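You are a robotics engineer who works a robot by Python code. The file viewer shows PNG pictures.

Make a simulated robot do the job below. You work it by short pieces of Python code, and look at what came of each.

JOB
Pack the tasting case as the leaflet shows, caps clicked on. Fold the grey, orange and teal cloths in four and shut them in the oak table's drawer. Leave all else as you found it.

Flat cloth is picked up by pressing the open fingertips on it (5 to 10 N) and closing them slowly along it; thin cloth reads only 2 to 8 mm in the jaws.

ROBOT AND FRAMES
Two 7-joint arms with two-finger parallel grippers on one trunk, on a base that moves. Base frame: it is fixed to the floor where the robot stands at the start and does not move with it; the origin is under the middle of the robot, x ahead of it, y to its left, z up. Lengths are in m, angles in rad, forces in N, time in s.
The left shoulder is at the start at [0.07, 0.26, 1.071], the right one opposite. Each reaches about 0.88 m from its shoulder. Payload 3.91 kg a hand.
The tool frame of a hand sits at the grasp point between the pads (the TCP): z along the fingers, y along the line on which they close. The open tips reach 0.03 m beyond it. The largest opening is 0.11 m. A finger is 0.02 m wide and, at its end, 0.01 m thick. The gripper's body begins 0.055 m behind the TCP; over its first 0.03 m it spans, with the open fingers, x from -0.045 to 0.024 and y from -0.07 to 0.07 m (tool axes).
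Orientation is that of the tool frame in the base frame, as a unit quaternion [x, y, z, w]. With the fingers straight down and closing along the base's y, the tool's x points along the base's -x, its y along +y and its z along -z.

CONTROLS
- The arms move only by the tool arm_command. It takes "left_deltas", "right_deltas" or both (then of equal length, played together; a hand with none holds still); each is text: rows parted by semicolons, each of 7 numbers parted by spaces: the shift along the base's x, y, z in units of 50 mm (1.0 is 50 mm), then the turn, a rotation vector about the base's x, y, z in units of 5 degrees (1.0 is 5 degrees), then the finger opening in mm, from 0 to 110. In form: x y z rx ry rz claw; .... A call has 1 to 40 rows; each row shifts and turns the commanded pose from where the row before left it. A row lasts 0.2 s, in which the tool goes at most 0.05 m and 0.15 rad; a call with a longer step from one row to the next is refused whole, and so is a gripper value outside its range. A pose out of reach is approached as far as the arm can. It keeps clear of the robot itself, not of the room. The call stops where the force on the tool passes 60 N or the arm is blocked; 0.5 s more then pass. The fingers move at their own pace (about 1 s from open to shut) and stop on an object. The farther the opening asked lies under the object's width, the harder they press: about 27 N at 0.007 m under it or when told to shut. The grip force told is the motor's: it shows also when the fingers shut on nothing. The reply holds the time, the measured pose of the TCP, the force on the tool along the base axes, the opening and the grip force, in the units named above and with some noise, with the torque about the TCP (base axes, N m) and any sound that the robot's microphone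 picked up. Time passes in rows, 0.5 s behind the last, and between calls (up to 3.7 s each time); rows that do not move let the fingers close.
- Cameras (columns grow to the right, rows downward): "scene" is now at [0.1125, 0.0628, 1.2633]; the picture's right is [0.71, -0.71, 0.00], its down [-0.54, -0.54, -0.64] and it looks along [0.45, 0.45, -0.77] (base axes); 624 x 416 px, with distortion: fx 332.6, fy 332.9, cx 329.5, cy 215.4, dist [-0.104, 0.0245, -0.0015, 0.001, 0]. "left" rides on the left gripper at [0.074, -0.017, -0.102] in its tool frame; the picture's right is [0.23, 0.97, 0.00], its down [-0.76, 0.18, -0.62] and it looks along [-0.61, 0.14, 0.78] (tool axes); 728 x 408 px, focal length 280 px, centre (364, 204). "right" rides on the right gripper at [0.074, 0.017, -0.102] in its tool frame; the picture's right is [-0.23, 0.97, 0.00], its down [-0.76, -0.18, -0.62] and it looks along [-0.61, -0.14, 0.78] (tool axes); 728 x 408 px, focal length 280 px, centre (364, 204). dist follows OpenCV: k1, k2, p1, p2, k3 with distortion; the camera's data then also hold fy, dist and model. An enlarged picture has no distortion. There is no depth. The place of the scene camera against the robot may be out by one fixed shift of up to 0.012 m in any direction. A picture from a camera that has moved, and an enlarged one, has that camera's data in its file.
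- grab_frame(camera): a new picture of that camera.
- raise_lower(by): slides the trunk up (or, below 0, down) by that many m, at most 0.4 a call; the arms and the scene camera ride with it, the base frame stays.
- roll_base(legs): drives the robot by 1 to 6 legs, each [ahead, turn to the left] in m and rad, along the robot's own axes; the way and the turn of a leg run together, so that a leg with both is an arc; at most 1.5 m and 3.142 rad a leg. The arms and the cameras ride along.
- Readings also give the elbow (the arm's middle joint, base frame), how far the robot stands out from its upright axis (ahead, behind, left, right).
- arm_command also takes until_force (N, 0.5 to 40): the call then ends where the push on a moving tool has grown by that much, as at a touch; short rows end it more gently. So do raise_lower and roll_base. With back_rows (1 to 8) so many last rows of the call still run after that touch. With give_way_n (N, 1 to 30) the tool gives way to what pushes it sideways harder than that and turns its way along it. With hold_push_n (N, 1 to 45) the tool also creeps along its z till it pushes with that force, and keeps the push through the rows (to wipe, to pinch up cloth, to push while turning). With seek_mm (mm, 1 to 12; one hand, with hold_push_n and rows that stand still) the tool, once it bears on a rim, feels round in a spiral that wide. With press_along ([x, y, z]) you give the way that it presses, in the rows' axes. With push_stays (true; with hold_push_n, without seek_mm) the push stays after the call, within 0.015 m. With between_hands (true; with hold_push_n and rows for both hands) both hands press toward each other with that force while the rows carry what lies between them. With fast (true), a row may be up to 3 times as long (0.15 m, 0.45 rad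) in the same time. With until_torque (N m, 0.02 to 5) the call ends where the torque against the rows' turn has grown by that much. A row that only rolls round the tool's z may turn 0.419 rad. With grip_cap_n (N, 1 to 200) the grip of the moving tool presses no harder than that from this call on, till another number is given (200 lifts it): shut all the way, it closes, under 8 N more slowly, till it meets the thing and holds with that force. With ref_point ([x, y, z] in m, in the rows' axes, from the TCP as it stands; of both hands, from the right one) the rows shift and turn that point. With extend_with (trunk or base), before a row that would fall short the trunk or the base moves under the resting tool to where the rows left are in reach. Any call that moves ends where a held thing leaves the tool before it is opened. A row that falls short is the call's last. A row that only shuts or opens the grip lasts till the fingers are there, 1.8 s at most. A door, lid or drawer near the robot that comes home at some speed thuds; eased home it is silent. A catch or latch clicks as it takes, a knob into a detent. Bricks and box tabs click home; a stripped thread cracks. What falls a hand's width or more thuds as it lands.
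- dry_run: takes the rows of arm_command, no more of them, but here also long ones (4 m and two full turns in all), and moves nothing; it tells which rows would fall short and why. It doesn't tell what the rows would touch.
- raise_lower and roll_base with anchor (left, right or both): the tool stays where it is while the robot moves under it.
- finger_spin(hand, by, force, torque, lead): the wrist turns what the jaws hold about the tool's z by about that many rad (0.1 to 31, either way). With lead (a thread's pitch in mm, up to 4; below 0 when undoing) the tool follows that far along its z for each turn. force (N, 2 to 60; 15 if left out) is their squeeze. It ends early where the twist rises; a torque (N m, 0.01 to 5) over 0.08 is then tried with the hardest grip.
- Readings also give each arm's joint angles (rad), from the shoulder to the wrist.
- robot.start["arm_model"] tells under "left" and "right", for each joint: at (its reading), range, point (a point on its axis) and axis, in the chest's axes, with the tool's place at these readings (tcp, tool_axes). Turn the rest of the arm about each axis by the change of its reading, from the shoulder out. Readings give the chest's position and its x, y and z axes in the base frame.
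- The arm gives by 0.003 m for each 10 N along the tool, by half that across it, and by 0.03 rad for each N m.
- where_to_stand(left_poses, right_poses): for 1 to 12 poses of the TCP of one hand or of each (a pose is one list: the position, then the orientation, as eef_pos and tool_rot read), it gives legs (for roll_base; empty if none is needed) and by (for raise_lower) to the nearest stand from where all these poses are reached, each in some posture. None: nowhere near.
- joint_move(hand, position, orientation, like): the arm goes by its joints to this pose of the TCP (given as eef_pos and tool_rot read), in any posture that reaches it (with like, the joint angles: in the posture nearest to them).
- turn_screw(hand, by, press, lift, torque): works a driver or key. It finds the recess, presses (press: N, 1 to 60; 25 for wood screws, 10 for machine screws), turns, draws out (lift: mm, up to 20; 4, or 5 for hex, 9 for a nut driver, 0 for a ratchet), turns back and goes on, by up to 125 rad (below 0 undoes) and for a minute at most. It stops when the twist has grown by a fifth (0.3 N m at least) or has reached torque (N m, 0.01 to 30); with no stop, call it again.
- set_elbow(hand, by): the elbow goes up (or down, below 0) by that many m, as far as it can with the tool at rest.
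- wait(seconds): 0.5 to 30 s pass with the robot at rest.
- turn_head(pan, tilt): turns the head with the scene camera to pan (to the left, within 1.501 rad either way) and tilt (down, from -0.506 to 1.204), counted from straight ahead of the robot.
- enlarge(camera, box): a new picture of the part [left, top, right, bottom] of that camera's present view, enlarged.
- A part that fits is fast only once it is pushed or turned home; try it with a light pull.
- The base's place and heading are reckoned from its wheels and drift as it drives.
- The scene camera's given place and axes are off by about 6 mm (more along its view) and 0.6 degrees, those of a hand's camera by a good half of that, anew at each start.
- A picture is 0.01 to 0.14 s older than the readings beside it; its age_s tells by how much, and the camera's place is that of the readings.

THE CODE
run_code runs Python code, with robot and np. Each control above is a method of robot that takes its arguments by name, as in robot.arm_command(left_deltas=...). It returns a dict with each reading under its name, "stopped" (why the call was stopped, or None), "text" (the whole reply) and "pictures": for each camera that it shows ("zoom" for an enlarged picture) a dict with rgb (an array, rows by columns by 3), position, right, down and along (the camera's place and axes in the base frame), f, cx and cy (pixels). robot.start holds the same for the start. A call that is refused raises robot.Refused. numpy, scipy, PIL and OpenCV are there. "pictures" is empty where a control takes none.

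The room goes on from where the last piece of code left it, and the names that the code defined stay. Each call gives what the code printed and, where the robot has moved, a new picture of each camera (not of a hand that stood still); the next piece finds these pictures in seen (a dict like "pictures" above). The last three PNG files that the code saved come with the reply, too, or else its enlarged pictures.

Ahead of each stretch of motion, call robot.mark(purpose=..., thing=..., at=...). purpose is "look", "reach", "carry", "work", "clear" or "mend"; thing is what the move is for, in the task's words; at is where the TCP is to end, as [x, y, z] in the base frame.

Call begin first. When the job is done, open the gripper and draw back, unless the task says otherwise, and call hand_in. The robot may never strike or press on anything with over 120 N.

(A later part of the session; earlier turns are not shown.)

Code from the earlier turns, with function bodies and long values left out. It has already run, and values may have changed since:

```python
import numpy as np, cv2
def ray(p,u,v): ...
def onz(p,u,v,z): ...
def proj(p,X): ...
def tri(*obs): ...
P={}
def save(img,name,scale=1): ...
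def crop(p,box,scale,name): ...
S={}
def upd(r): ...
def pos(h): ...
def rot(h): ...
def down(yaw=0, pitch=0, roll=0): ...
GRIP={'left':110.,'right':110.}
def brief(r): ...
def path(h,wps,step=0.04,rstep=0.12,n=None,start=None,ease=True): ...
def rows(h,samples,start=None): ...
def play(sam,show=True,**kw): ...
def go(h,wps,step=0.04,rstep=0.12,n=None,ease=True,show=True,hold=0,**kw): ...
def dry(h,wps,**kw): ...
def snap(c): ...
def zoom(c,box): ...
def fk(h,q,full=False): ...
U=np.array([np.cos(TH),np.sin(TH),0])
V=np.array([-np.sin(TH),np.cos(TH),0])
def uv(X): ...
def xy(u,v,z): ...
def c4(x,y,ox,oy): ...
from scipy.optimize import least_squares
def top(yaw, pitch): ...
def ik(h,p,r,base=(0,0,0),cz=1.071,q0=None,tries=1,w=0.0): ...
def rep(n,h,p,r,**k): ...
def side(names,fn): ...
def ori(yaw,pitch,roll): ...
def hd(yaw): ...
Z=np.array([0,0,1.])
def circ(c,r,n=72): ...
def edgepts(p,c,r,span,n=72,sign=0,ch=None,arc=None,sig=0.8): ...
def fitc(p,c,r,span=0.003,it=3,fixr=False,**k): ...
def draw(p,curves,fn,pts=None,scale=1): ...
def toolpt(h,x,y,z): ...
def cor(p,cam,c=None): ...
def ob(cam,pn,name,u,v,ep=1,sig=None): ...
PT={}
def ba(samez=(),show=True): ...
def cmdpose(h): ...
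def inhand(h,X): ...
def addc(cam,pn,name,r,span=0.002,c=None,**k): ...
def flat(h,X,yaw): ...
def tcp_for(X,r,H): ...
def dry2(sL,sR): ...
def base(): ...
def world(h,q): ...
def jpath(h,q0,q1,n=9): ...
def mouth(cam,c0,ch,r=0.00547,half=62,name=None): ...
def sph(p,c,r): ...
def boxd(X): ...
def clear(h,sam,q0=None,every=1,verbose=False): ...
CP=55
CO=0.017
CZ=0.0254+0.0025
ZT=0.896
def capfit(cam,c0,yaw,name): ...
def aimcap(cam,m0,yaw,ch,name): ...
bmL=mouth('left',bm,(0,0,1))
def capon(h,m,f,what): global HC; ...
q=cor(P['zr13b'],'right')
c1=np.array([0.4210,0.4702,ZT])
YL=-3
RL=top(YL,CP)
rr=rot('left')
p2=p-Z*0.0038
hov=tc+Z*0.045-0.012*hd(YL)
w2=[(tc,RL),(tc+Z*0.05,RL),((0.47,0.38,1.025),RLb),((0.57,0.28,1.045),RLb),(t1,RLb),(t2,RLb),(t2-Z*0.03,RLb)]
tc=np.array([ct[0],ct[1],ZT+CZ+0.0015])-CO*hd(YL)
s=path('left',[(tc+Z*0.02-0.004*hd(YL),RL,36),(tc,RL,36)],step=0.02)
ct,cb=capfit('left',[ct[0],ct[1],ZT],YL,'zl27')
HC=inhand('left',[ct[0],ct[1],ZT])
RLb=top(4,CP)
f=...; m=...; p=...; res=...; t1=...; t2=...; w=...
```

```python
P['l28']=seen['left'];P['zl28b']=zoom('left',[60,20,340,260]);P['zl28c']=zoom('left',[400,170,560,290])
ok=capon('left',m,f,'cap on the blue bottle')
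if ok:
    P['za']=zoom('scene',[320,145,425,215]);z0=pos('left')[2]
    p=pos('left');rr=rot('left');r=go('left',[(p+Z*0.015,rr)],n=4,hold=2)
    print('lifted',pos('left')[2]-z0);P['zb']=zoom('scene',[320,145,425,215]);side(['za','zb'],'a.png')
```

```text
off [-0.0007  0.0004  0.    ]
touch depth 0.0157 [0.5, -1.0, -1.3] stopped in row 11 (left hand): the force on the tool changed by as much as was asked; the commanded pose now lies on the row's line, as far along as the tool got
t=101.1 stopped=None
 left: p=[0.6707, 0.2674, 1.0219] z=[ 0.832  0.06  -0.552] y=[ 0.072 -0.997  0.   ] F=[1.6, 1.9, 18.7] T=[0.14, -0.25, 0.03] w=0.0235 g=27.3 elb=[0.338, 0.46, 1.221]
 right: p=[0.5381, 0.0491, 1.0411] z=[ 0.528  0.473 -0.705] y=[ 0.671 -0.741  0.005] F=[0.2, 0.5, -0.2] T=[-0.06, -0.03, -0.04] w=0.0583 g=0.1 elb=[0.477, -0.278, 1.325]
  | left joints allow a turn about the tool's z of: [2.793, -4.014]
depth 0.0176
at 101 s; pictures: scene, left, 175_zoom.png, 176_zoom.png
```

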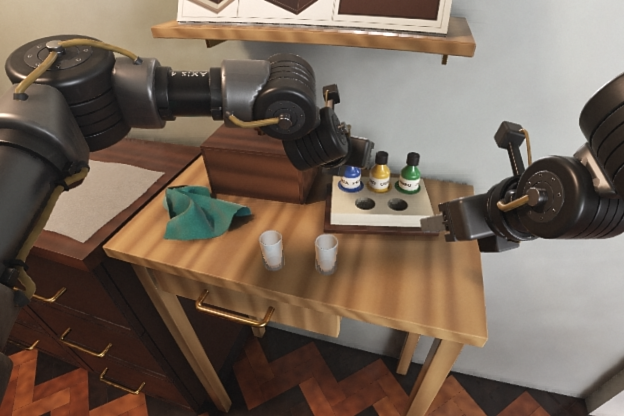

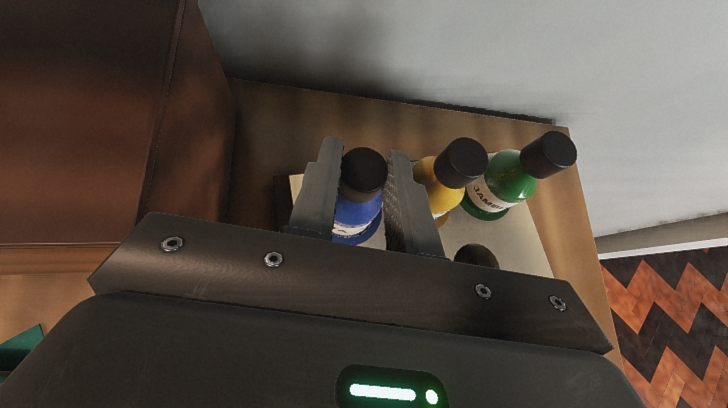

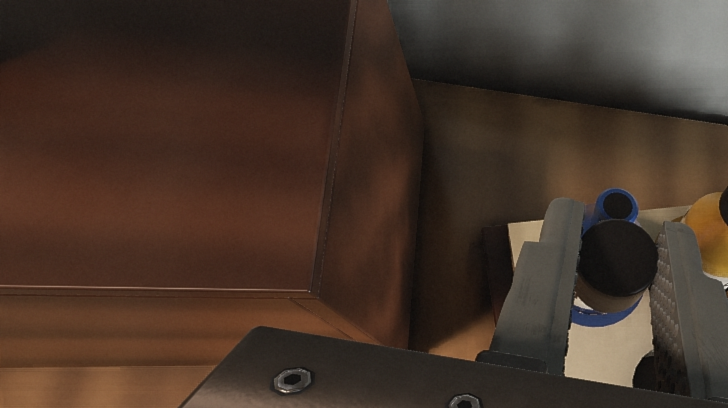

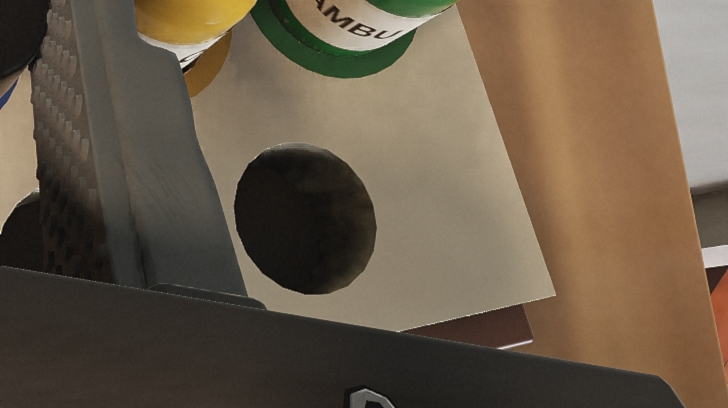

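```python
P['za']=zoom('scene',[320,145,425,215]);z0=pos('left')[2]
p=pos('left');rr=rot('left');r=go('left',[(p+Z*0.0155,rr)],n=4,hold=2)
print('lifted',pos('left')[2]-z0);P['zb']=zoom('scene',[320,145,425,215]);side(['za','zb'],'a.png')
```

```text
t=102.4 stopped=None
 left: p=[0.6711, 0.2672, 1.0265] z=[ 0.815  0.058 -0.576] y=[ 0.072 -0.997  0.001] F=[0.3, -0.4, -1.3] T=[0.04, 0.02, 0.01] w=0.0235 g=26.1 elb=[0.338, 0.458, 1.226]
 right: p=[0.5401, 0.0495, 1.0405] z=[ 0.528  0.473 -0.705] y=[ 0.67  -0.743  0.004] F=[-0.3, 0.3, -0.1] T=[-0.06, -0.06, -0.06] w=0.0583 g=0.1 elb=[0.477, -0.278, 1.326]
  | left joints allow a turn about the tool's z of: [2.793, -3.84]
lifted 0.0045999999999999375
y0 0
y0 414
at 102 s; pictures: scene, left, a.png
```

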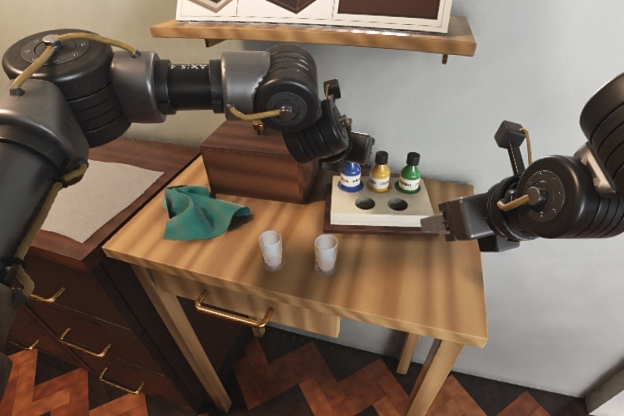

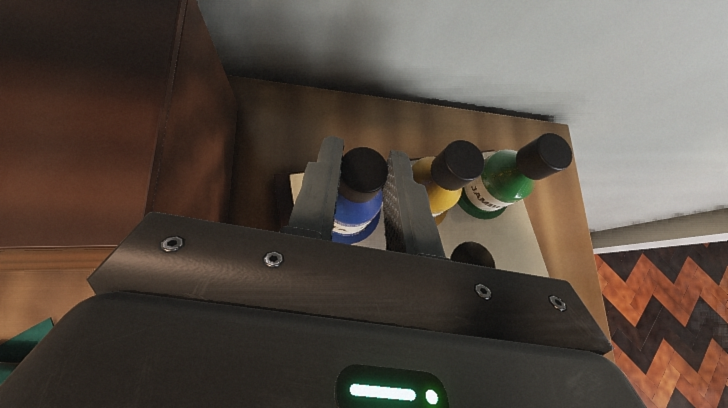

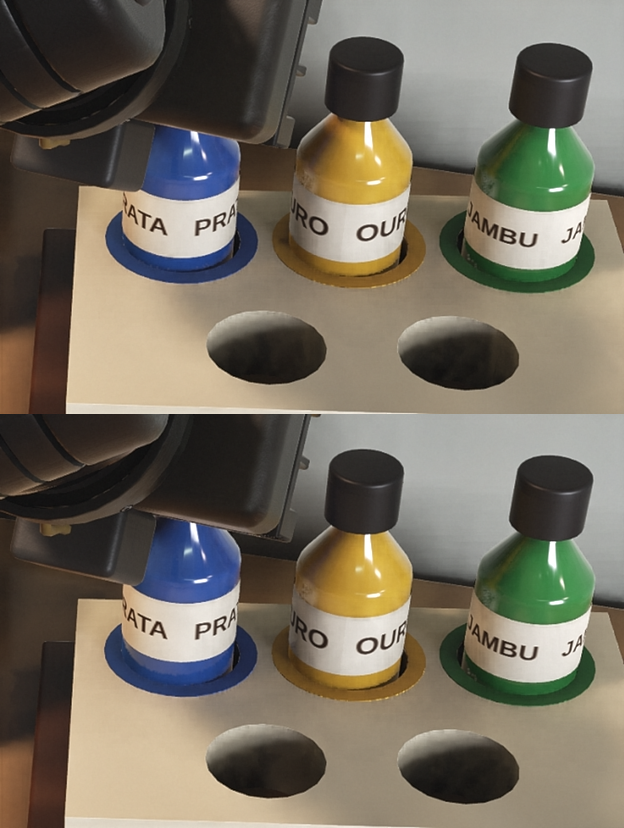

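```python
q=cor(P['zr10a'],'right');print('rim',fitc(q,PT['glass2'],0.019,0.0012,arc=(20,160))[:3])
q=cor(P['zl23b'],'left');g1=fitc(q,PT['glass1'],0.019,0.0012,arc=(-100,40));print('rim1',g1[:3])
draw(q,[circ(g1[0],g1[1]),circ([g1[0][0],g1[0][1],ZT+0.001],g1[1])],'a.png',scale=1.3)
YL=-28;RL=top(YL,45);g1=PT['glass1'].copy()
tg=np.array([g1[0],g1[1],ZT+0.063])-0.012*hd(YL);hov=tg+Z*0.05-0.022*hd(YL)
p=pos('left');rr=rot('left');p2=p-Z*0.0044
w=[(p2-0.035*hd(4)+Z*0.022,rr,36),((0.57,0.28,1.05),top(-3,53),45),((0.47,0.315,1.035),top(-20,48),56),(hov,RL,58)]
RLg=top(0,45);t2=PT['hL']+Z*(0.004+0.063)-0.012*hd(0)
res=dry('left',w+[(tg,RL),(tg+Z*0.075,RL),(t2-0.07*hd(0)+Z*0.01,RLg),(t2,RLg),(t2-Z*0.036,RLg)],step=0.048)
if 'every row' in res['text']:
    robot.mark(purpose='clear',thing='cap on the blue bottle',at=(p2-0.035*hd(4)+Z*0.022).tolist())
    r=play({'left':[(p2,rr,10),(p2,rr,10),(p2,rr,36)]},show=False)
    robot.mark(purpose='reach',thing='first glass',at=tg.tolist())
    r=go('left',w,step=0.035);print(S['left_joint angles'])
```

```text
rim (array([0.4906, 0.2305, 0.9587]), np.float64(0.01751802648952878), 0.0001434956376581368)
rim1 (array([0.4591, 0.3145, 0.9587]), np.float64(0.01919080888970162), 0.00013522418922924315)
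every row is in reach
t=106.0 stopped=None
 left: p=[0.4279, 0.3315, 1.009] z=[ 0.624 -0.338 -0.704] y=[-0.478 -0.878 -0.002] F=[0.3, -0.4, 0.1] T=[0.08, 0.02, 0.0] w=0.0575 g=0.1 elb=[0.145, 0.624, 1.197]
 right: p=[0.5396, 0.0496, 1.0404] z=[ 0.526  0.473 -0.706] y=[ 0.672 -0.741  0.004] F=[-0.3, 0.5, 0.0] T=[-0.07, -0.06, -0.08] w=0.0583 g=0.1 elb=[0.477, -0.278, 1.325]
  | left joints allow a turn about the tool's z of: [1.92, -3.84]
[1.892, 1.033, -1.674, 2.409, -0.927, -0.232, -0.958]
at 106 s; pictures: scene, left, a.png
```

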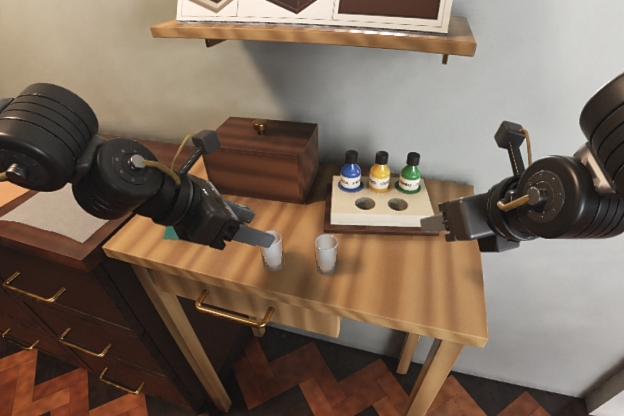

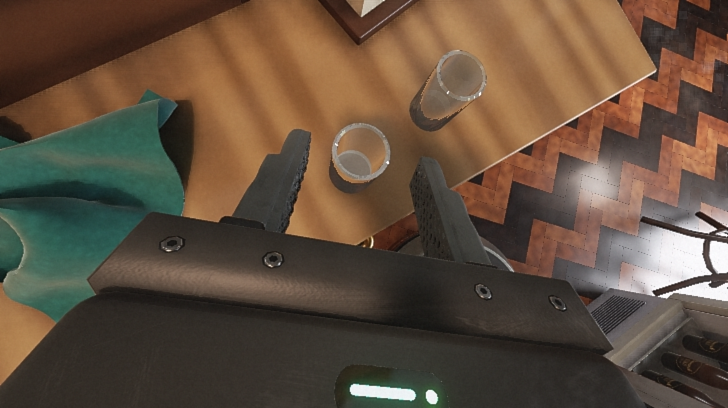

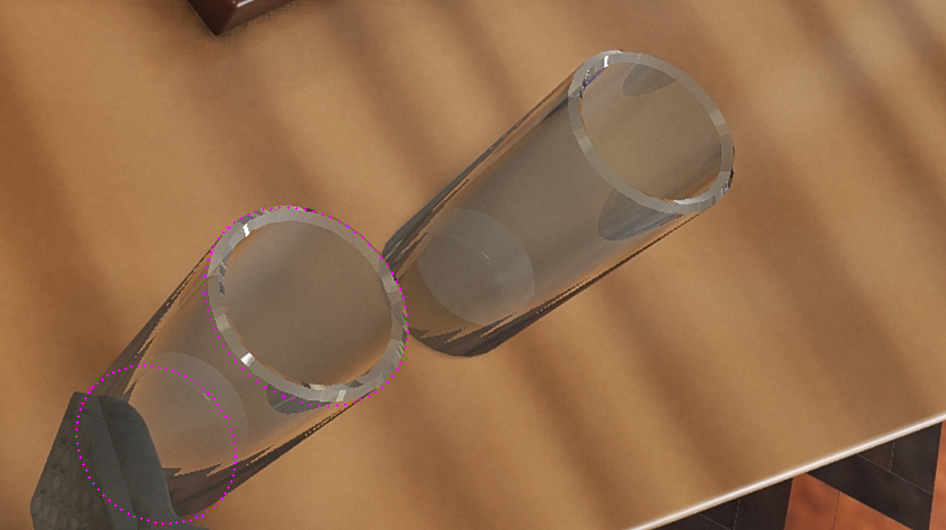

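```python
P['zl29']=zoom('left',[290,115,430,195]);q=cor(P['zl29'],'left')
a=fitc(q,PT['glass1'],0.019,0.0012,arc=(YL-100,YL+100));print(a[:3])
b=fitc(q,[a[0][0],a[0][1],ZT+0.001],0.0185,0.002,arc=(YL+130,YL+230));print(b[:3])
draw(q,[circ(a[0],a[1]),circ(b[0],b[1])],'a.png',scale=1.6)
```

```text
(array([0.4591, 0.3141, 0.9587]), np.float64(0.018932400446624555), 3.0983900914619e-05)
(array([0.4594, 0.314 , 0.897 ]), np.float64(0.018964326453256183), 3.525393520373808e-05)
at 106 s; pictures: a.png
```

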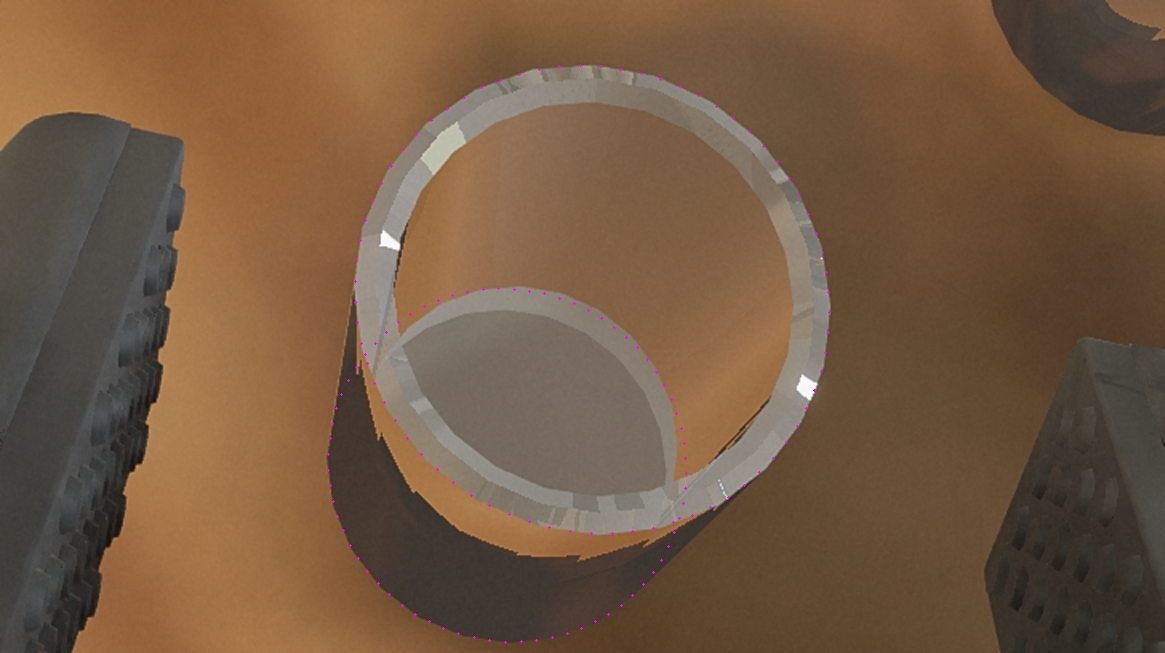

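```python
g1=np.array([0.4592,0.3141,ZT]);tg=g1+Z*0.0625-0.012*hd(YL)
s=path('left',[(tg+Z*0.022-0.008*hd(YL),RL,56),(tg,RL,54)],step=0.02)
r=play({'left':s+[(tg,RL,54),(tg,RL,0)]},grip_cap_n=16)
def glassfit(cam,c0,yaw,name,zoomed=True):
    P[name]=zoom(cam,[285,105,445,225]);q=cor(P[name],cam)
    a=fitc(q,np.array(c0)+Z*0.0627,0.01895,0.0012,arc=(yaw-60,yaw+60),fixr=True)
    b=fitc(q,np.array([a[0][0],a[0][1],c0[2]+0.001]),0.01895,0.0015,arc=(yaw+145,yaw+215),fixr=True)
    print('rim',a[0],round(a[2],5),'foot',b[0],round(b[2],5));draw(q,[circ(a[0],0.019),circ(b[0],0.019)],'a.png',scale=1.3)
    return a[0],b[0]
a,b=glassfit('left',g1,YL,'zl30')
HG=inhand('left',[a[0],a[1],ZT]);print(HG)
if 0.035<S['left_gripper_width']<0.04:
    t2=tcp_for(PT['hL']+Z*0.004,RLg,HG);t1=t2-0.065*hd(0)+Z*0.006;p=pos('left')
    robot.mark(purpose='carry',thing='first glass',at=(t2-Z*0.033).tolist())
    r=go('left',[(p+Z*0.035,RL),(p+Z*0.062+[0.03,-0.01,0],top(-22,45)),((0.54,0.27,1.02),top(-8,45)),(t1,RLg)],step=0.03)
```

```text
t=108.7 stopped=None
 left: p=[0.4491, 0.3205, 0.9584] z=[ 0.626 -0.33  -0.707] y=[-0.466 -0.885 -0.   ] F=[0.0, -0.5, 0.4] T=[0.04, 0.01, -0.01] w=0.0359 g=16.3 elb=[0.174, 0.618, 1.165]
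 right: p=[0.5397, 0.0495, 1.0403] z=[ 0.526  0.473 -0.706] y=[ 0.672 -0.741  0.004] F=[0.0, 0.4, 0.1] T=[-0.07, -0.02, -0.05] w=0.0583 g=0.1 elb=[0.477, -0.278, 1.325]
  | left joints allow a turn about the tool's z of: [1.92, -4.014]
rim [0.4594 0.3152 0.9587] 5e-05 foot [0.4598 0.3152 0.897 ] 4e-05
[-0.036  -0.0002  0.0523]
t=110.9 stopped=None
 left: p=[0.5647, 0.2175, 1.0096] z=[ 0.707 -0.001 -0.707] y=[ 0.001 -1.     0.003] F=[0.2, -0.4, -0.3] T=[0.06, 0.04, 0.02] w=0.0359 g=16.0 elb=[0.335, 0.441, 1.261]
 right: p=[0.54, 0.0493, 1.0401] z=[ 0.526  0.473 -0.706] y=[ 0.672 -0.741  0.004] F=[0.1, 0.5, 0.2] T=[-0.09, 0.0, -0.05] w=0.0583 g=0.0 elb=[0.477, -0.277, 1.326]
  | left joints allow a turn about the tool's z of: [2.967, -3.142]
at 111 s; pictures: scene, left, a.png
```

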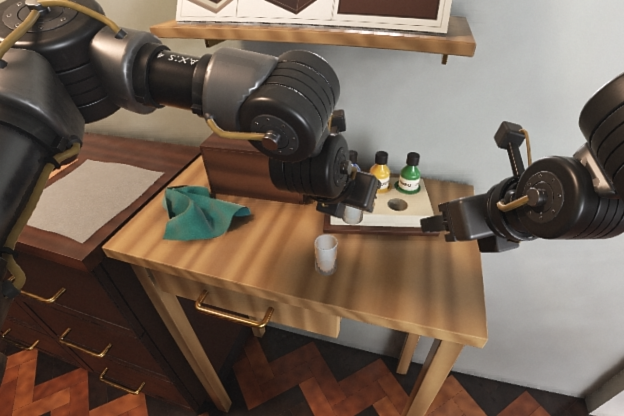

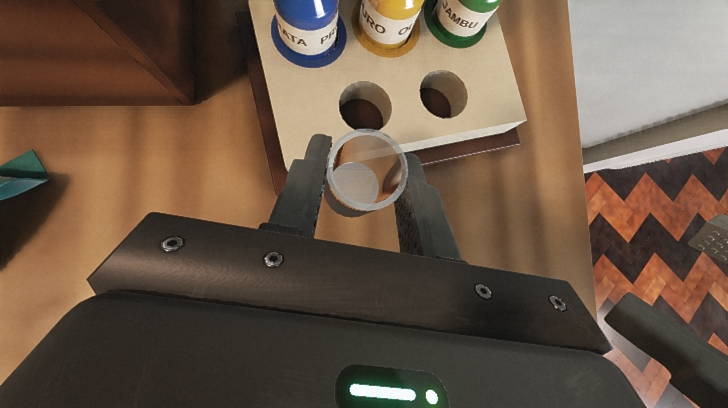

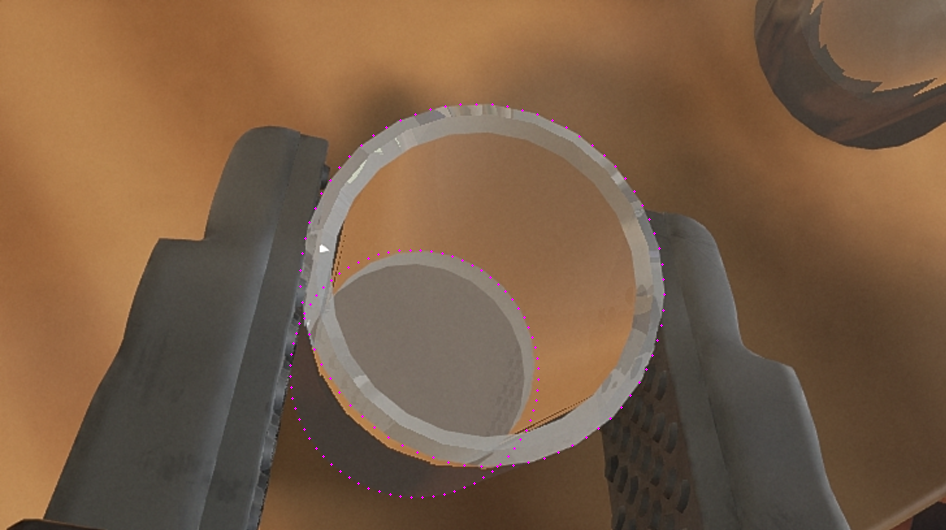

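```python
P['l31']=seen['left'];P['zl31h']=zoom('left',[320,55,540,180]);q=cor(P['zl31h'],'left')
hl=fitc(q,PT['hL'],0.020,0.003,arc=(-130,130));print('hole',hl[:3]);print('hole R',fitc(q,PT['hR'],0.020,0.003)[:3])
foot=pos('left')+rot('left').apply(HG);a,b=glassfit('left',foot,0,'zl31');print('model foot',foot)
```

```text
hole (array([0.6413, 0.2175, 0.9374]), np.float64(0.019887880903947736), 5.832076737374847e-05)
hole R (array([0.6666, 0.1591, 0.9373]), np.float64(0.01989646436966558), 5.960757044570428e-05)
rim [0.5765 0.2178 1.0099] 6e-05 foot [0.5768 0.2178 0.9482] 6e-05
model foot [0.5763 0.2175 0.9472]
at 111 s; pictures: a.png
```

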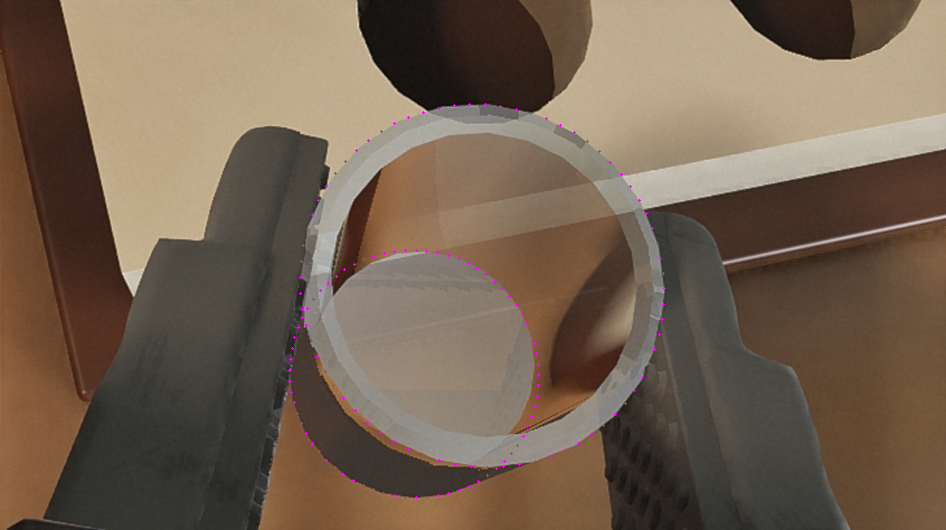

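```python
H=np.array([0.6416,0.2176,0.9374]);f=np.array([0.5767,0.2178,foot[2]]);HG=inhand('left',f)
p=pos('left');rr=rot('left');t2=p+(H-f)+Z*0.004
r=go('left',[(t2+Z*0.003-0.01*hd(0),rr),(t2,rr)],step=0.025,show=False)
foot=pos('left')+rot('left').apply(HG);print('foot',foot)
P['zl32']=zoom('left',[290,150,420,230]);q=cor(P['zl32'],'left')
hh=fitc(q,H,0.0199,0.0012,arc=(140,235),fixr=True,ch=(1,1,1),sign=1);print(hh[:3])
draw(q,[circ(H,0.0199),circ(foot+Z*0.001,0.019)],'a.png',scale=1.5)
```

```text
foot [0.6415 0.2178 0.9413]
(array([0.6417, 0.2175, 0.9374]), 0.0199, 5.106267069377064e-05)
at 112 s; pictures: scene, left, a.png
```

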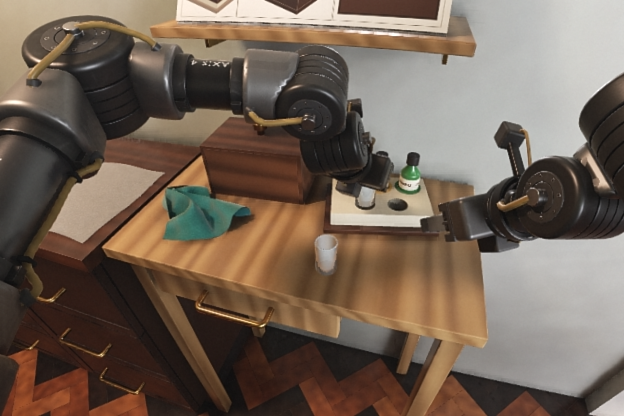

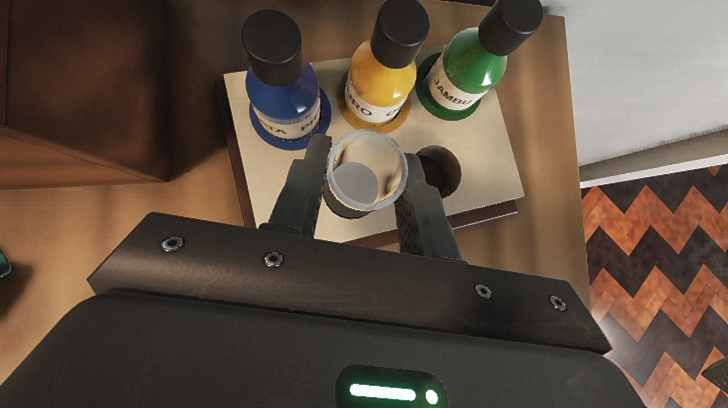

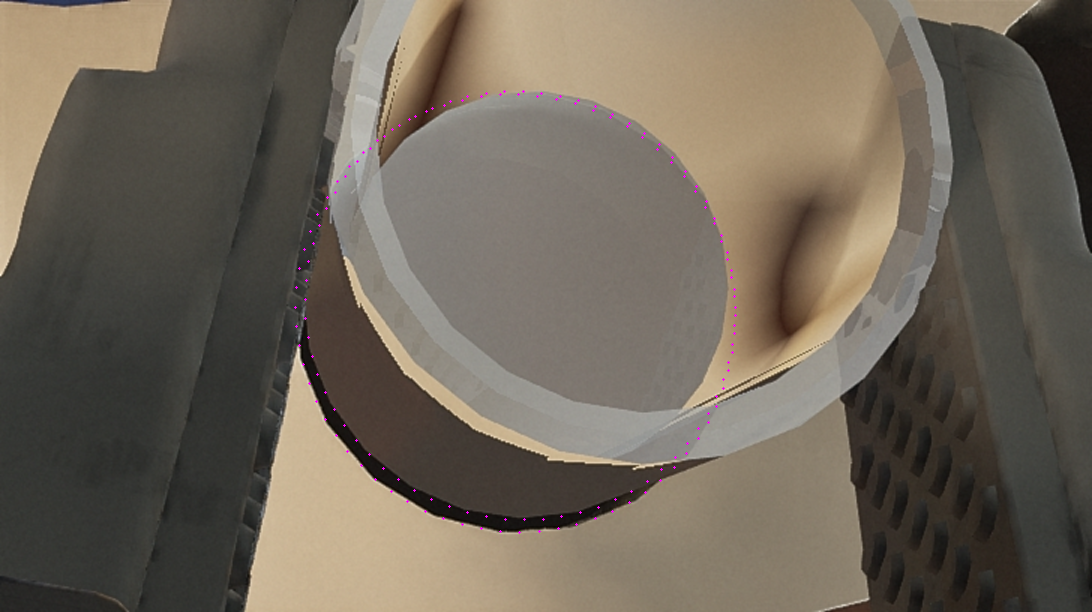

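```python
P['l32']=seen['left']
p=pos('left');rr=rot('left')
r=go('left',[(p+[0.0001,-0.0002,-0.004],rr),(p+[0.0001,-0.0002,-0.038],rr)],step=0.005,ease=False,until_force=4)
print('foot',pos('left')+rot('left').apply(HG))
```

```text
t=114.8 stopped=stopped in row 8 (left hand): the force on the tool changed by as much as was asked; the commanded pose now lies on the row's line, as far along as the tool got
 left: p=[0.6296, 0.2173, 0.9703] z=[ 0.707 -0.001 -0.707] y=[ 0.001 -1.     0.003] F=[0.4, -0.7, 0.6] T=[0.09, -0.02, 0.03] w=0.0359 g=16.5 elb=[0.354, 0.431, 1.218]
 right: p=[0.5397, 0.0495, 1.0402] z=[ 0.526  0.473 -0.706] y=[ 0.672 -0.741  0.004] F=[-0.1, 0.2, -0.1] T=[-0.04, -0.04, -0.04] w=0.0583 g=0.0 elb=[0.477, -0.278, 1.325]
  | left joints allow a turn about the tool's z of: [2.967, -3.491]
  | stopped in row 8 (left hand): the force on the tool changed by as much as was asked; the commanded pose now lies on the row's line, as far along as the tool got
foot [0.6416 0.2176 0.9079]
at 115 s; pictures: scene, left
```

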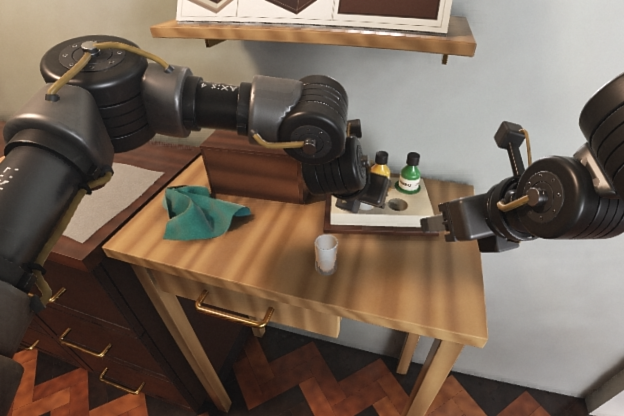

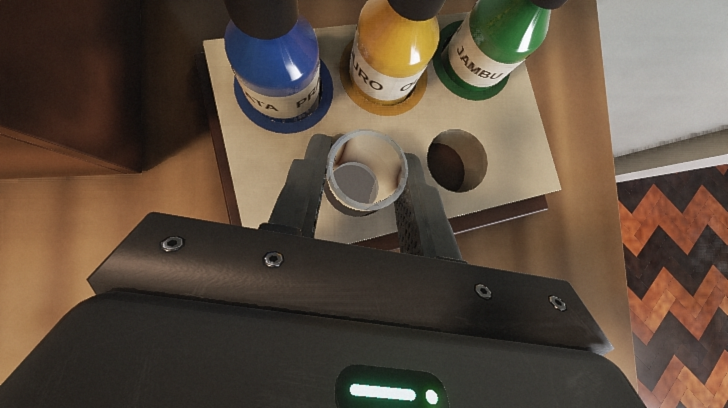

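```python
P['l33']=seen['left']
c=lambda n,cam:cor(P[n],cam)
print('bottom FR',tri((c('z4b','scene'),428,644-414),(c('l31','left'),193,105),(c('l32','left'),169,181),(c('r13','right'),458,100)))
print('top FR',tri((c('z4b','scene'),424,530-414),(c('zl28b','left'),319,293),(c('zr4a','right'),520,299)))
for n,(u,v) in dict(FL=(176,505),FR=(424,530),BL=(248,434),BR=(461,452)).items(): print(' cover',n,onz(c('z4b','scene'),u,v-414,1.027))
crop(P['z4b'],(270,10,380,80),8,'a.png')
crop(P['l13'],(530,0,728,170),5,'b.png')
crop(P['zr4a'],(560,320,680,408),7,'c.png')
```

```text
bottom FR (array([0.6282, 0.3509, 0.8988]), [0.0008, 0.0003, 0.0008, 0.0012])
top FR (array([0.6238, 0.3489, 1.0183]), [0.0034, 0.005, 0.008])
 cover FL [0.5593 0.5423 1.027 ]
 cover FR [0.6133 0.3386 1.027 ]
 cover BL [0.6998 0.5827 1.027 ]
 cover BR [0.7539 0.3793 1.027 ]
at 115 s; pictures: a.png, b.png, c.png
```

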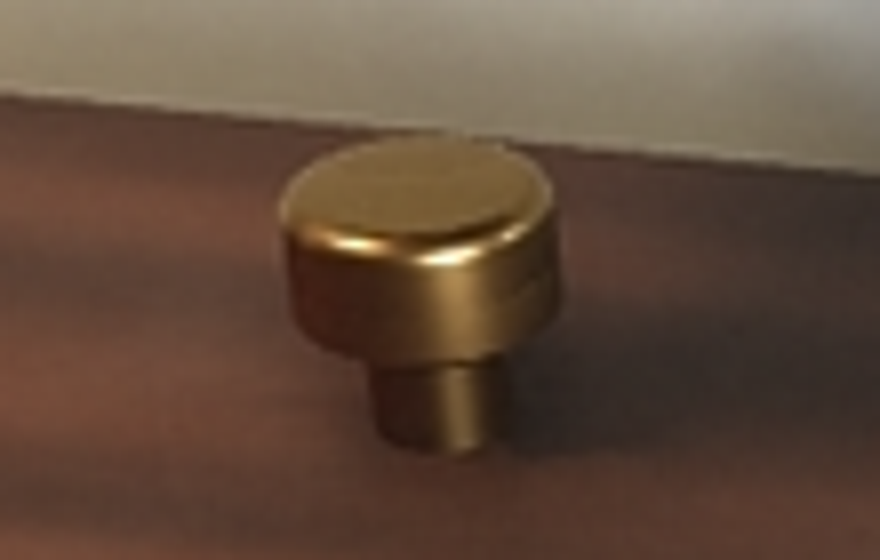

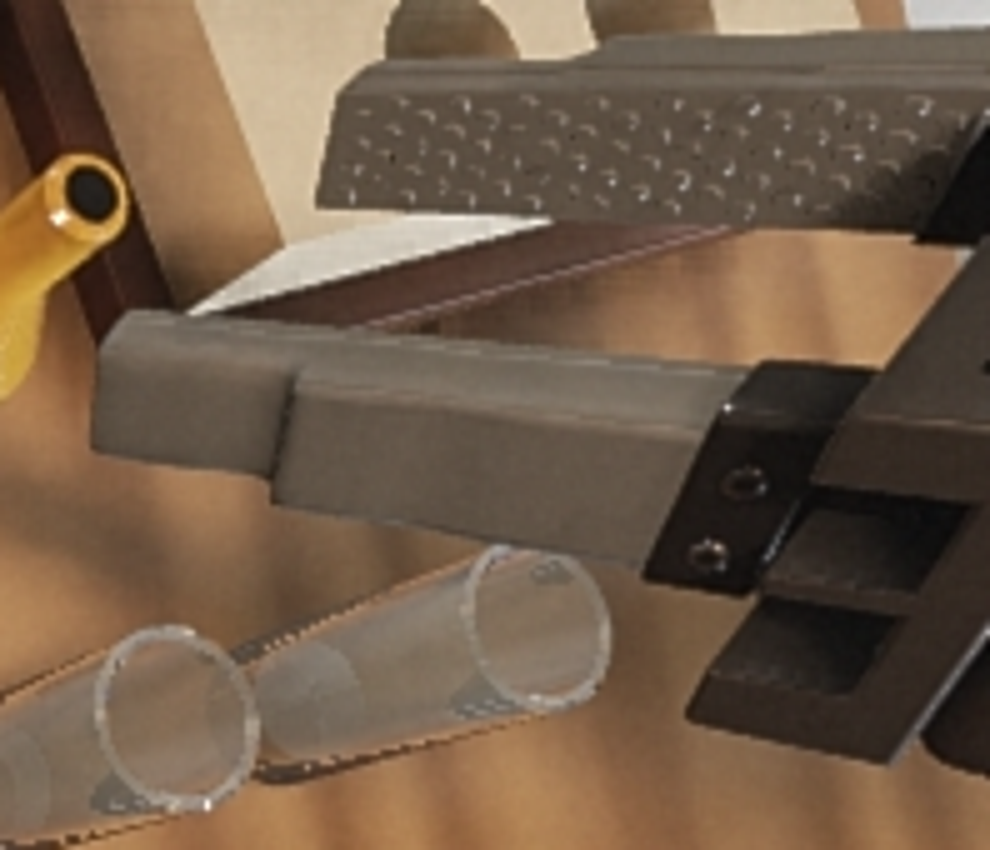

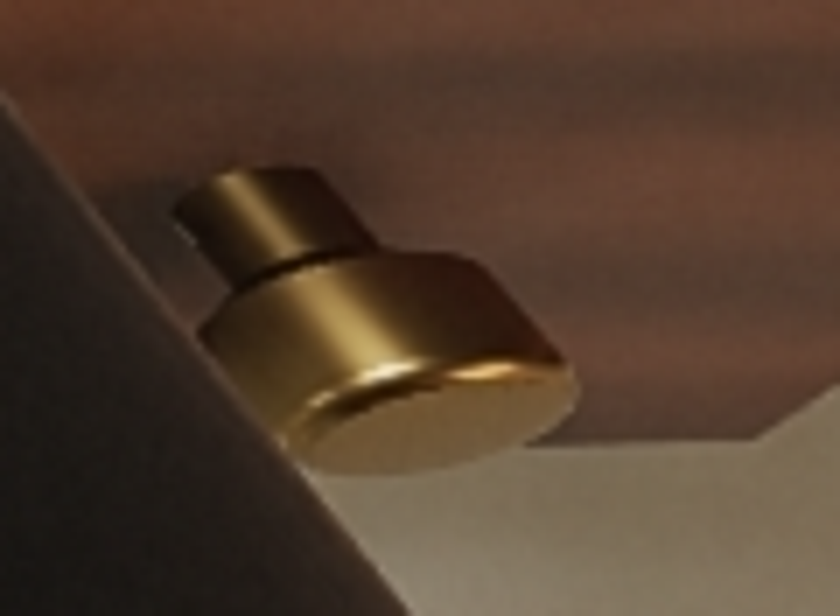

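```python
def boxpt(b,sx,sy,top_):
    cx,cy,yaw,L,W,Hh=b;return np.array([cx,cy,ZT+(Hh if top_ else 0)])+sx*W/2*hd(yaw)+sy*L/2*hd(yaw+90)
CO_=[('z4b','scene',-1,1,1,176,91),('z4b','scene',-1,-1,1,424,116),('z4b','scene',1,1,1,248,20),('z4b','scene',1,-1,1,461,38),('z4b','scene',-1,-1,0,428,230),
 ('l31','left',-1,-1,0,193,105),('l32','left',-1,-1,0,169,181),('r13','right',-1,-1,0,458,100),('zl28b','left',-1,-1,1,319,293),('l10','left',-1,1,0,133,116),('l10','left',-1,-1,0,367,60),('zr13b','right',-1,1,0,423,59)]
def fb(b): return np.concatenate([(proj(c(n,cam),boxpt(b,sx,sy,t))-[u,v])/P[n]['f']*300 for n,cam,sx,sy,t,u,v in CO_])
s=least_squares(fb,[0.67,0.473,15,0.21,0.15,0.125],loss='soft_l1');COV=s.x;print(COV,s.fun.round(1))
q=c('z4b','scene');kx=np.array([COV[0],COV[1],0])
im=draw(q,[circ(kx+Z*1.044,0.014),circ(kx+Z*1.032,0.014),circ(kx+Z*(ZT+COV[5]),0.007)],None,scale=8);save(im[80:640,2160:3040],'a.png')
z=zoom('scene',[410,110,570,270]);q=cor(z,'scene')
cur=[]
for x in(-0.045,-0.024,0.024):
    cur.append(np.array([toolpt('right',x,-0.025 if x<-0.03 else -0.06,-zz) for zz in np.arange(0.055,0.14,0.005)]))
draw(q,cur,'b.png',scale=2)
```

```text
[ 0.6752  0.4735 14.5263  0.2138  0.1508  0.1185] [ 1.2  0.5 -1.2  0.6  2.3  0.7  0.6  0.8 -0.   1.   1.8  0.3  1.6  0.5  1.1 -0.5 -4.3 -0.2  0.5  0.9 -2.6 -0.9 -3.6 -3.2]
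at 115 s; pictures: a.png, b.png
```

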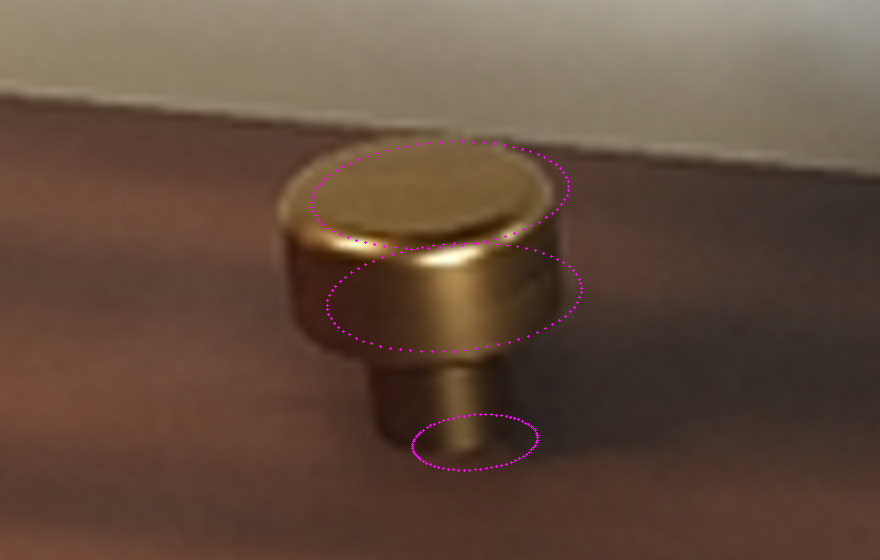

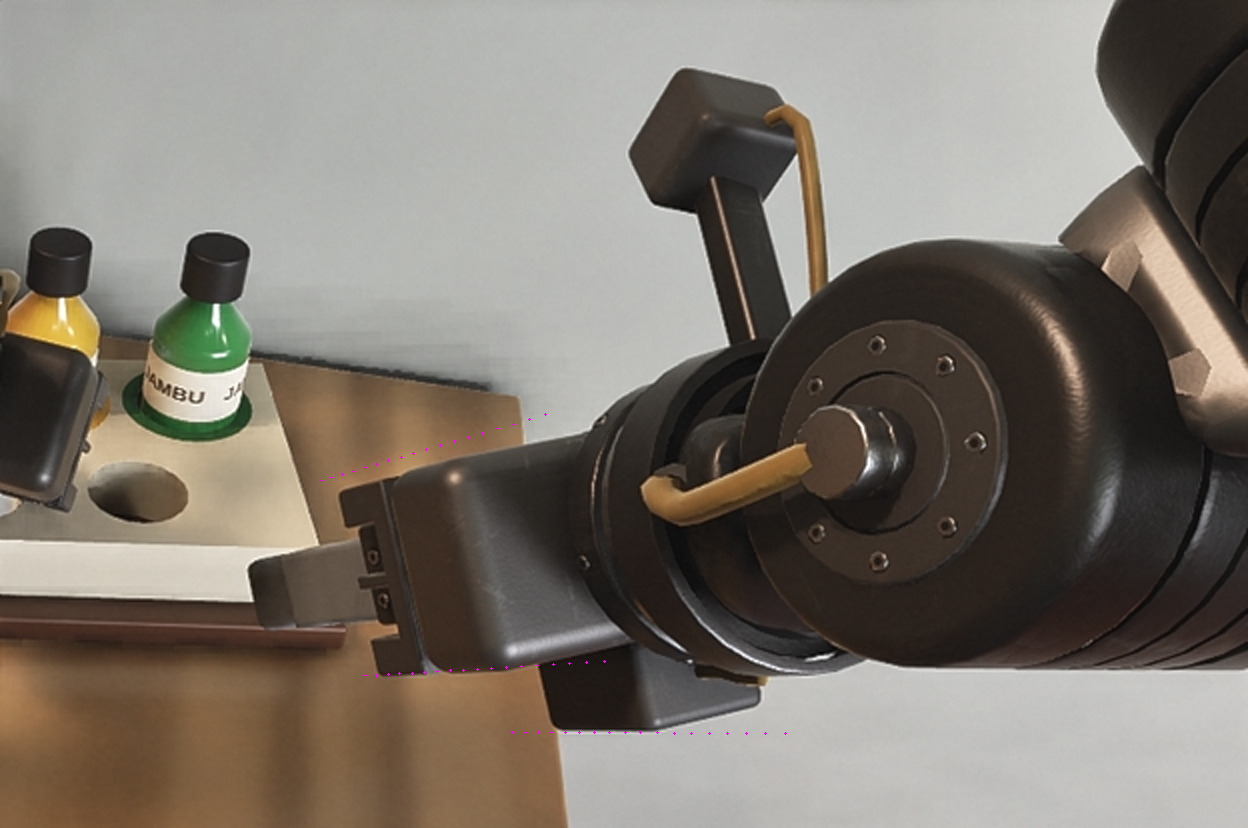

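```python
def clear(h,sam,q0=None,every=1,verbose=False):
    q=np.array(S[h+'_joint angles'] if q0 is None else q0);worst=(9,)
    for i,(p,r,g) in enumerate(sam):
        if i%every and i!=len(sam)-1: continue
        bad,mm,e,q,pts=ik(h,p,r,q0=q,w=0.3,**base())
        cam=p+r.apply([0.082,0.019 if h=='right' else -0.019,-0.113])
        ds=dict(p5=boxd(pts[4])-0.056,p6=boxd(pts[5])-0.052,p7=boxd(pts[6])-0.042,fore=boxd((pts[3]+pts[4])/2)-0.045,cam=boxd(cam)-0.022,
            body=min(boxd(p+r.apply([0.024,y,-0.055])) for y in(-0.07,0.07)))
        k=min(ds,key=ds.get)
        if verbose: print(i,p.round(3),k,round(ds[k],3),'err',round(e,2),q.round(2))
        if ds[k]<worst[0]: worst=(round(ds[k],3),k,i)
    print(h,'least shelf clearance',worst);return q
knob=np.array([0.673,0.4745,1.038]);CY=14.6
casec=(PT['fFL']+PT['fFR']+PT['fBL']+PT['fBR'])/4;KY=23.4;print(casec)
KP=80;GY=2
def kpose(k,dy=0):
    r_=top(GY+dy,KP);return (np.array(k)-r_.apply([0,0,0.018]),r_)
p=pos('left');rr=rot('left')
hovk=kpose(knob-0.05*hd(GY)+Z*0.015)
wl=[(p-0.035*hd(0)+Z*0.04,rr,50),((0.535,0.26,1.055),top(0,52),54),((0.52,0.39,1.075),top(0,68),58),(hovk[0]-0.03*hd(GY)+Z*0.008,hovk[1],60),(*hovk,60)]
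kc=np.array([casec[0],casec[1],0]);dy=KY-CY
wk=[kpose(knob),kpose(knob+Z*0.035),kpose(knob+Z*0.06-0.04*U),kpose(knob+Z*0.128-0.075*U-0.02*V,2),kpose(kc+Z*1.168-0.015*hd(KY),dy),kpose(kc+Z*1.14,dy),kpose(kc+Z*1.048,dy)]
dry('left',wl+wk,step=0.048)
qq=clear('left',path('left',wl+wk,step=0.03),verbose=True)
```

```text
[0.6817 0.2011 0.9373]
every row is in reach
0 [0.62  0.217 0.981] cam 0.085 err 0.0 [ 1.86  0.27 -1.81  1.78 -1.09 -0.51 -0.37]
1 [0.601 0.217 1.003] cam 0.067 err 0.0 [ 1.92  0.28 -1.8   1.86 -1.14 -0.48 -0.28]
2 [0.582 0.227 1.02 ] cam 0.061 err 0.0 [ 1.97  0.32 -1.8   1.96 -1.17 -0.49 -0.21]
3 [0.562 0.241 1.035] cam 0.066 err 0.0 [ 2.02  0.37 -1.82  2.07 -1.18 -0.52 -0.15]
4 [0.542 0.255 1.05 ] cam 0.077 err 0.0 [ 2.07  0.42 -1.83  2.17 -1.19 -0.54 -0.1 ]
5 [0.533 0.279 1.058] cam 0.086 err 0.0 [ 2.09  0.5  -1.85  2.23 -1.17 -0.6  -0.12]
6 [0.53  0.307 1.062] cam 0.09 err 0.0 [ 2.07  0.6  -1.85  2.27 -1.12 -0.67 -0.22]
7 [0.526 0.335 1.067] cam 0.095 err 0.0 [ 2.04  0.71 -1.84  2.29 -1.05 -0.73 -0.36]
8 [0.523 0.363 1.071] cam 0.099 err 0.0 [ 2.    0.84 -1.81  2.3  -0.94 -0.77 -0.54]
9 [0.521 0.391 1.075] cam 0.103 err 0.0 [ 1.93  0.96 -1.77  2.29 -0.8  -0.79 -0.75]
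10 [0.537 0.415 1.072] cam 0.093 err 0.0 [ 1.83  1.03 -1.74  2.22 -0.6  -0.8  -1.  ]
11 [0.553 0.438 1.069] cam 0.084 err 0.0 [ 1.73  1.07 -1.73  2.15 -0.38 -0.78 -1.22]
12 [0.569 0.462 1.065] cam 0.077 err 0.0 [ 1.65  1.09 -1.72  2.07 -0.18 -0.73 -1.39]
13 [0.592 0.472 1.06 ] cam 0.066 err 0.0 [ 1.61  1.06 -1.72  1.98 -0.09 -0.69 -1.46]
14 [0.62  0.473 1.052] cam 0.058 err 0.0 [ 1.58  0.99 -1.71  1.88 -0.07 -0.66 -1.48]
15 [0.647 0.474 1.043] cam 0.06 err 0.0 [ 1.56  0.93 -1.7   1.78 -0.05 -0.62 -1.49]
16 [0.655 0.474 1.062] cam 0.042 err 0.0 [ 1.59  0.92 -1.68  1.75 -0.12 -0.6  -1.46]
17 [0.643 0.471 1.084] cam 0.021 err 0.0 [ 1.63  0.94 -1.65  1.81 -0.19 -0.62 -1.41]
18 [0.62  0.467 1.099] cam 0.02 err 0.0 [ 1.66  0.99 -1.63  1.9  -0.26 -0.66 -1.36]
19 [0.607 0.457 1.122] cam 0.025 err 0.0 [ 1.72  0.99 -1.6   1.96 -0.38 -0.7  -1.27]
20 [0.596 0.448 1.147] cam 0.038 err 0.0 [ 1.78  0.98 -1.58  2.   -0.52 -0.73 -1.16]
21 [0.587 0.436 1.169] body 0.03 err 0.0 [ 1.85  0.96 -1.56  2.04 -0.66 -0.75 -1.03]
22 [0.594 0.408 1.169] body 0.03 err 0.0 [ 1.86  0.88 -1.56  2.04 -0.74 -0.83 -0.93]
23 [0.601 0.38  1.17 ] body 0.029 err 0.0 [ 1.88  0.79 -1.56  2.04 -0.84 -0.89 -0.81]
24 [0.608 0.353 1.17 ] body 0.029 err 0.0 [ 1.9   0.69 -1.57  2.03 -0.95 -0.94 -0.67]
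25 [0.616 0.325 1.17 ] body 0.028 err 0.0 [ 1.92  0.59 -1.58  2.   -1.07 -0.97 -0.52]
26 [0.623 0.297 1.17 ] body 0.028 err 0.0 [ 1.95  0.48 -1.6   1.97 -1.18 -0.99 -0.37]
27 [0.63  0.269 1.17 ] body 0.027 err 0.0 [ 1.97  0.38 -1.63  1.92 -1.27 -1.   -0.24]
28 [0.638 0.242 1.171] body 0.026 err 0.0 [ 2.    0.27 -1.67  1.87 -1.34 -0.99 -0.12]
29 [0.645 0.214 1.171] body 0.026 err 0.0 [ 2.03  0.17 -1.71  1.8  -1.37 -0.97 -0.04]
30 [0.653 0.193 1.166] body 0.029 err 0.0 [ 2.04  0.1  -1.74  1.74 -1.37 -0.95  0.01]
31 [0.664 0.198 1.14 ] cam 0.024 err 0.0 [ 2.01  0.1  -1.8   1.72 -1.28 -0.99 -0.04]
32 [0.664 0.198 1.111] cam 0.027 err 0.0 [ 1.97  0.09 -1.84  1.73 -1.27 -1.04 -0.  ]
33 [0.664 0.198 1.083] cam 0.041 err 0.0 [ 1.92  0.08 -1.87  1.73 -1.26 -1.1   0.02]
34 [0.664 0.198 1.061] cam 0.057 err 0.0 [ 1.88  0.07 -1.9   1.73 -1.25 -1.14  0.02]
35 [0.664 0.198 1.051] cam 0.066 err 0.0 [ 1.86  0.07 -1.91  1.73 -1.24 -1.16  0.02]
left least shelf clearance (np.float64(0.02), 'cam', 18)
at 115 s; pictures: scene
```

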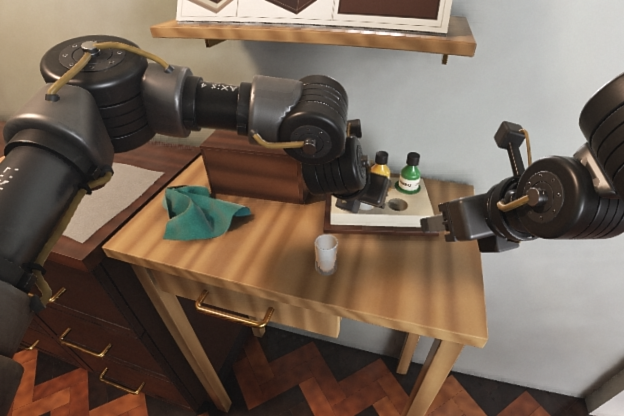

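```python
GY=-2
hovk=kpose(knob-0.05*hd(GY)+Z*0.015)
p=pos('left');rr=rot('left')
wl=[(p-0.035*hd(0)+Z*0.04,rr,50),((0.535,0.26,1.055),top(0,52),54),((0.52,0.39,1.075),top(0,68),58),(hovk[0]-0.03*hd(GY)+Z*0.008,hovk[1],60),(*hovk,60)]
YR=48;RR=top(YR,45);g2=np.array([PT['glass2'][0],PT['glass2'][1],ZT]);tg=g2+Z*0.0625-0.012*hd(YR);hov=tg+Z*0.05-0.022*hd(YR)
GRIP['left']=50
sL=path('left',wl,step=0.03)
sR=[(pos('right'),rot('right'),58)]*9+path('right',[((0.49,0.13,1.03),top(46,45),58),(hov,RR,58)],step=0.03)
RRg=top(40,45);t2=PT['hR']+Z*(0.004+0.0625)-0.012*hd(40)
dry('right',[((0.49,0.13,1.03),top(46,45),58),(hov,RR,58),(tg,RR),(tg+Z*0.06,RR),(t2-0.065*hd(40)+Z*0.006,RRg),(t2,RRg),(t2-Z*0.036,RRg)])
print(len(sL),len(sR))
if dry2(sL,sR):
    robot.mark(purpose='clear',thing='first glass',at=(p-0.035*hd(0)+Z*0.04).tolist())
    r=play({'left':[(p,rr,50)]},show=False,grip_cap_n=200);print(r['left_gripper_width'])
    robot.mark(purpose='reach',thing='second glass (right hand), cover knob (left hand)',at=tg.tolist())
    r=play({'left':sL,'right':sR});print(S['left_joint angles'],S['right_joint angles'])
```

```text
right hand would fall short: row 6, 7, 8 (row 6: the arm would meet the other arm; short by 0.032 m and 0.0 rad; another posture of the arm reaches the last pose; with extend_with the robot looks for a place from which the rows are in reach)
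16 17
every row is in reach
0.05
t=119.2 stopped=None
 left: p=[0.6047, 0.4772, 1.0562] z=[ 0.983 -0.035 -0.18 ] y=[-0.036 -0.999 -0.001] F=[0.2, -0.3, 0.2] T=[0.06, 0.01, 0.02] w=0.0589 g=0.1 elb=[0.146, 0.63, 1.129]
 right: p=[0.4679, 0.2041, 1.0087] z=[ 0.475  0.522 -0.709] y=[ 0.74  -0.673  0.001] F=[0.0, 0.4, -0.2] T=[-0.05, -0.04, -0.04] w=0.0583 g=0.0 elb=[0.459, -0.102, 1.318]
  | left joints allow a turn about the tool's z of: [1.571, -4.712]
  | right joints allow a turn about the tool's z of: [2.967, -2.967]
[1.574, 1.056, -1.677, 1.909, -0.096, -0.552, -1.497] [2.112, -0.045, -1.861, 2.063, -1.021, -0.452, -0.026]
at 119 s; pictures: scene, right, left
```

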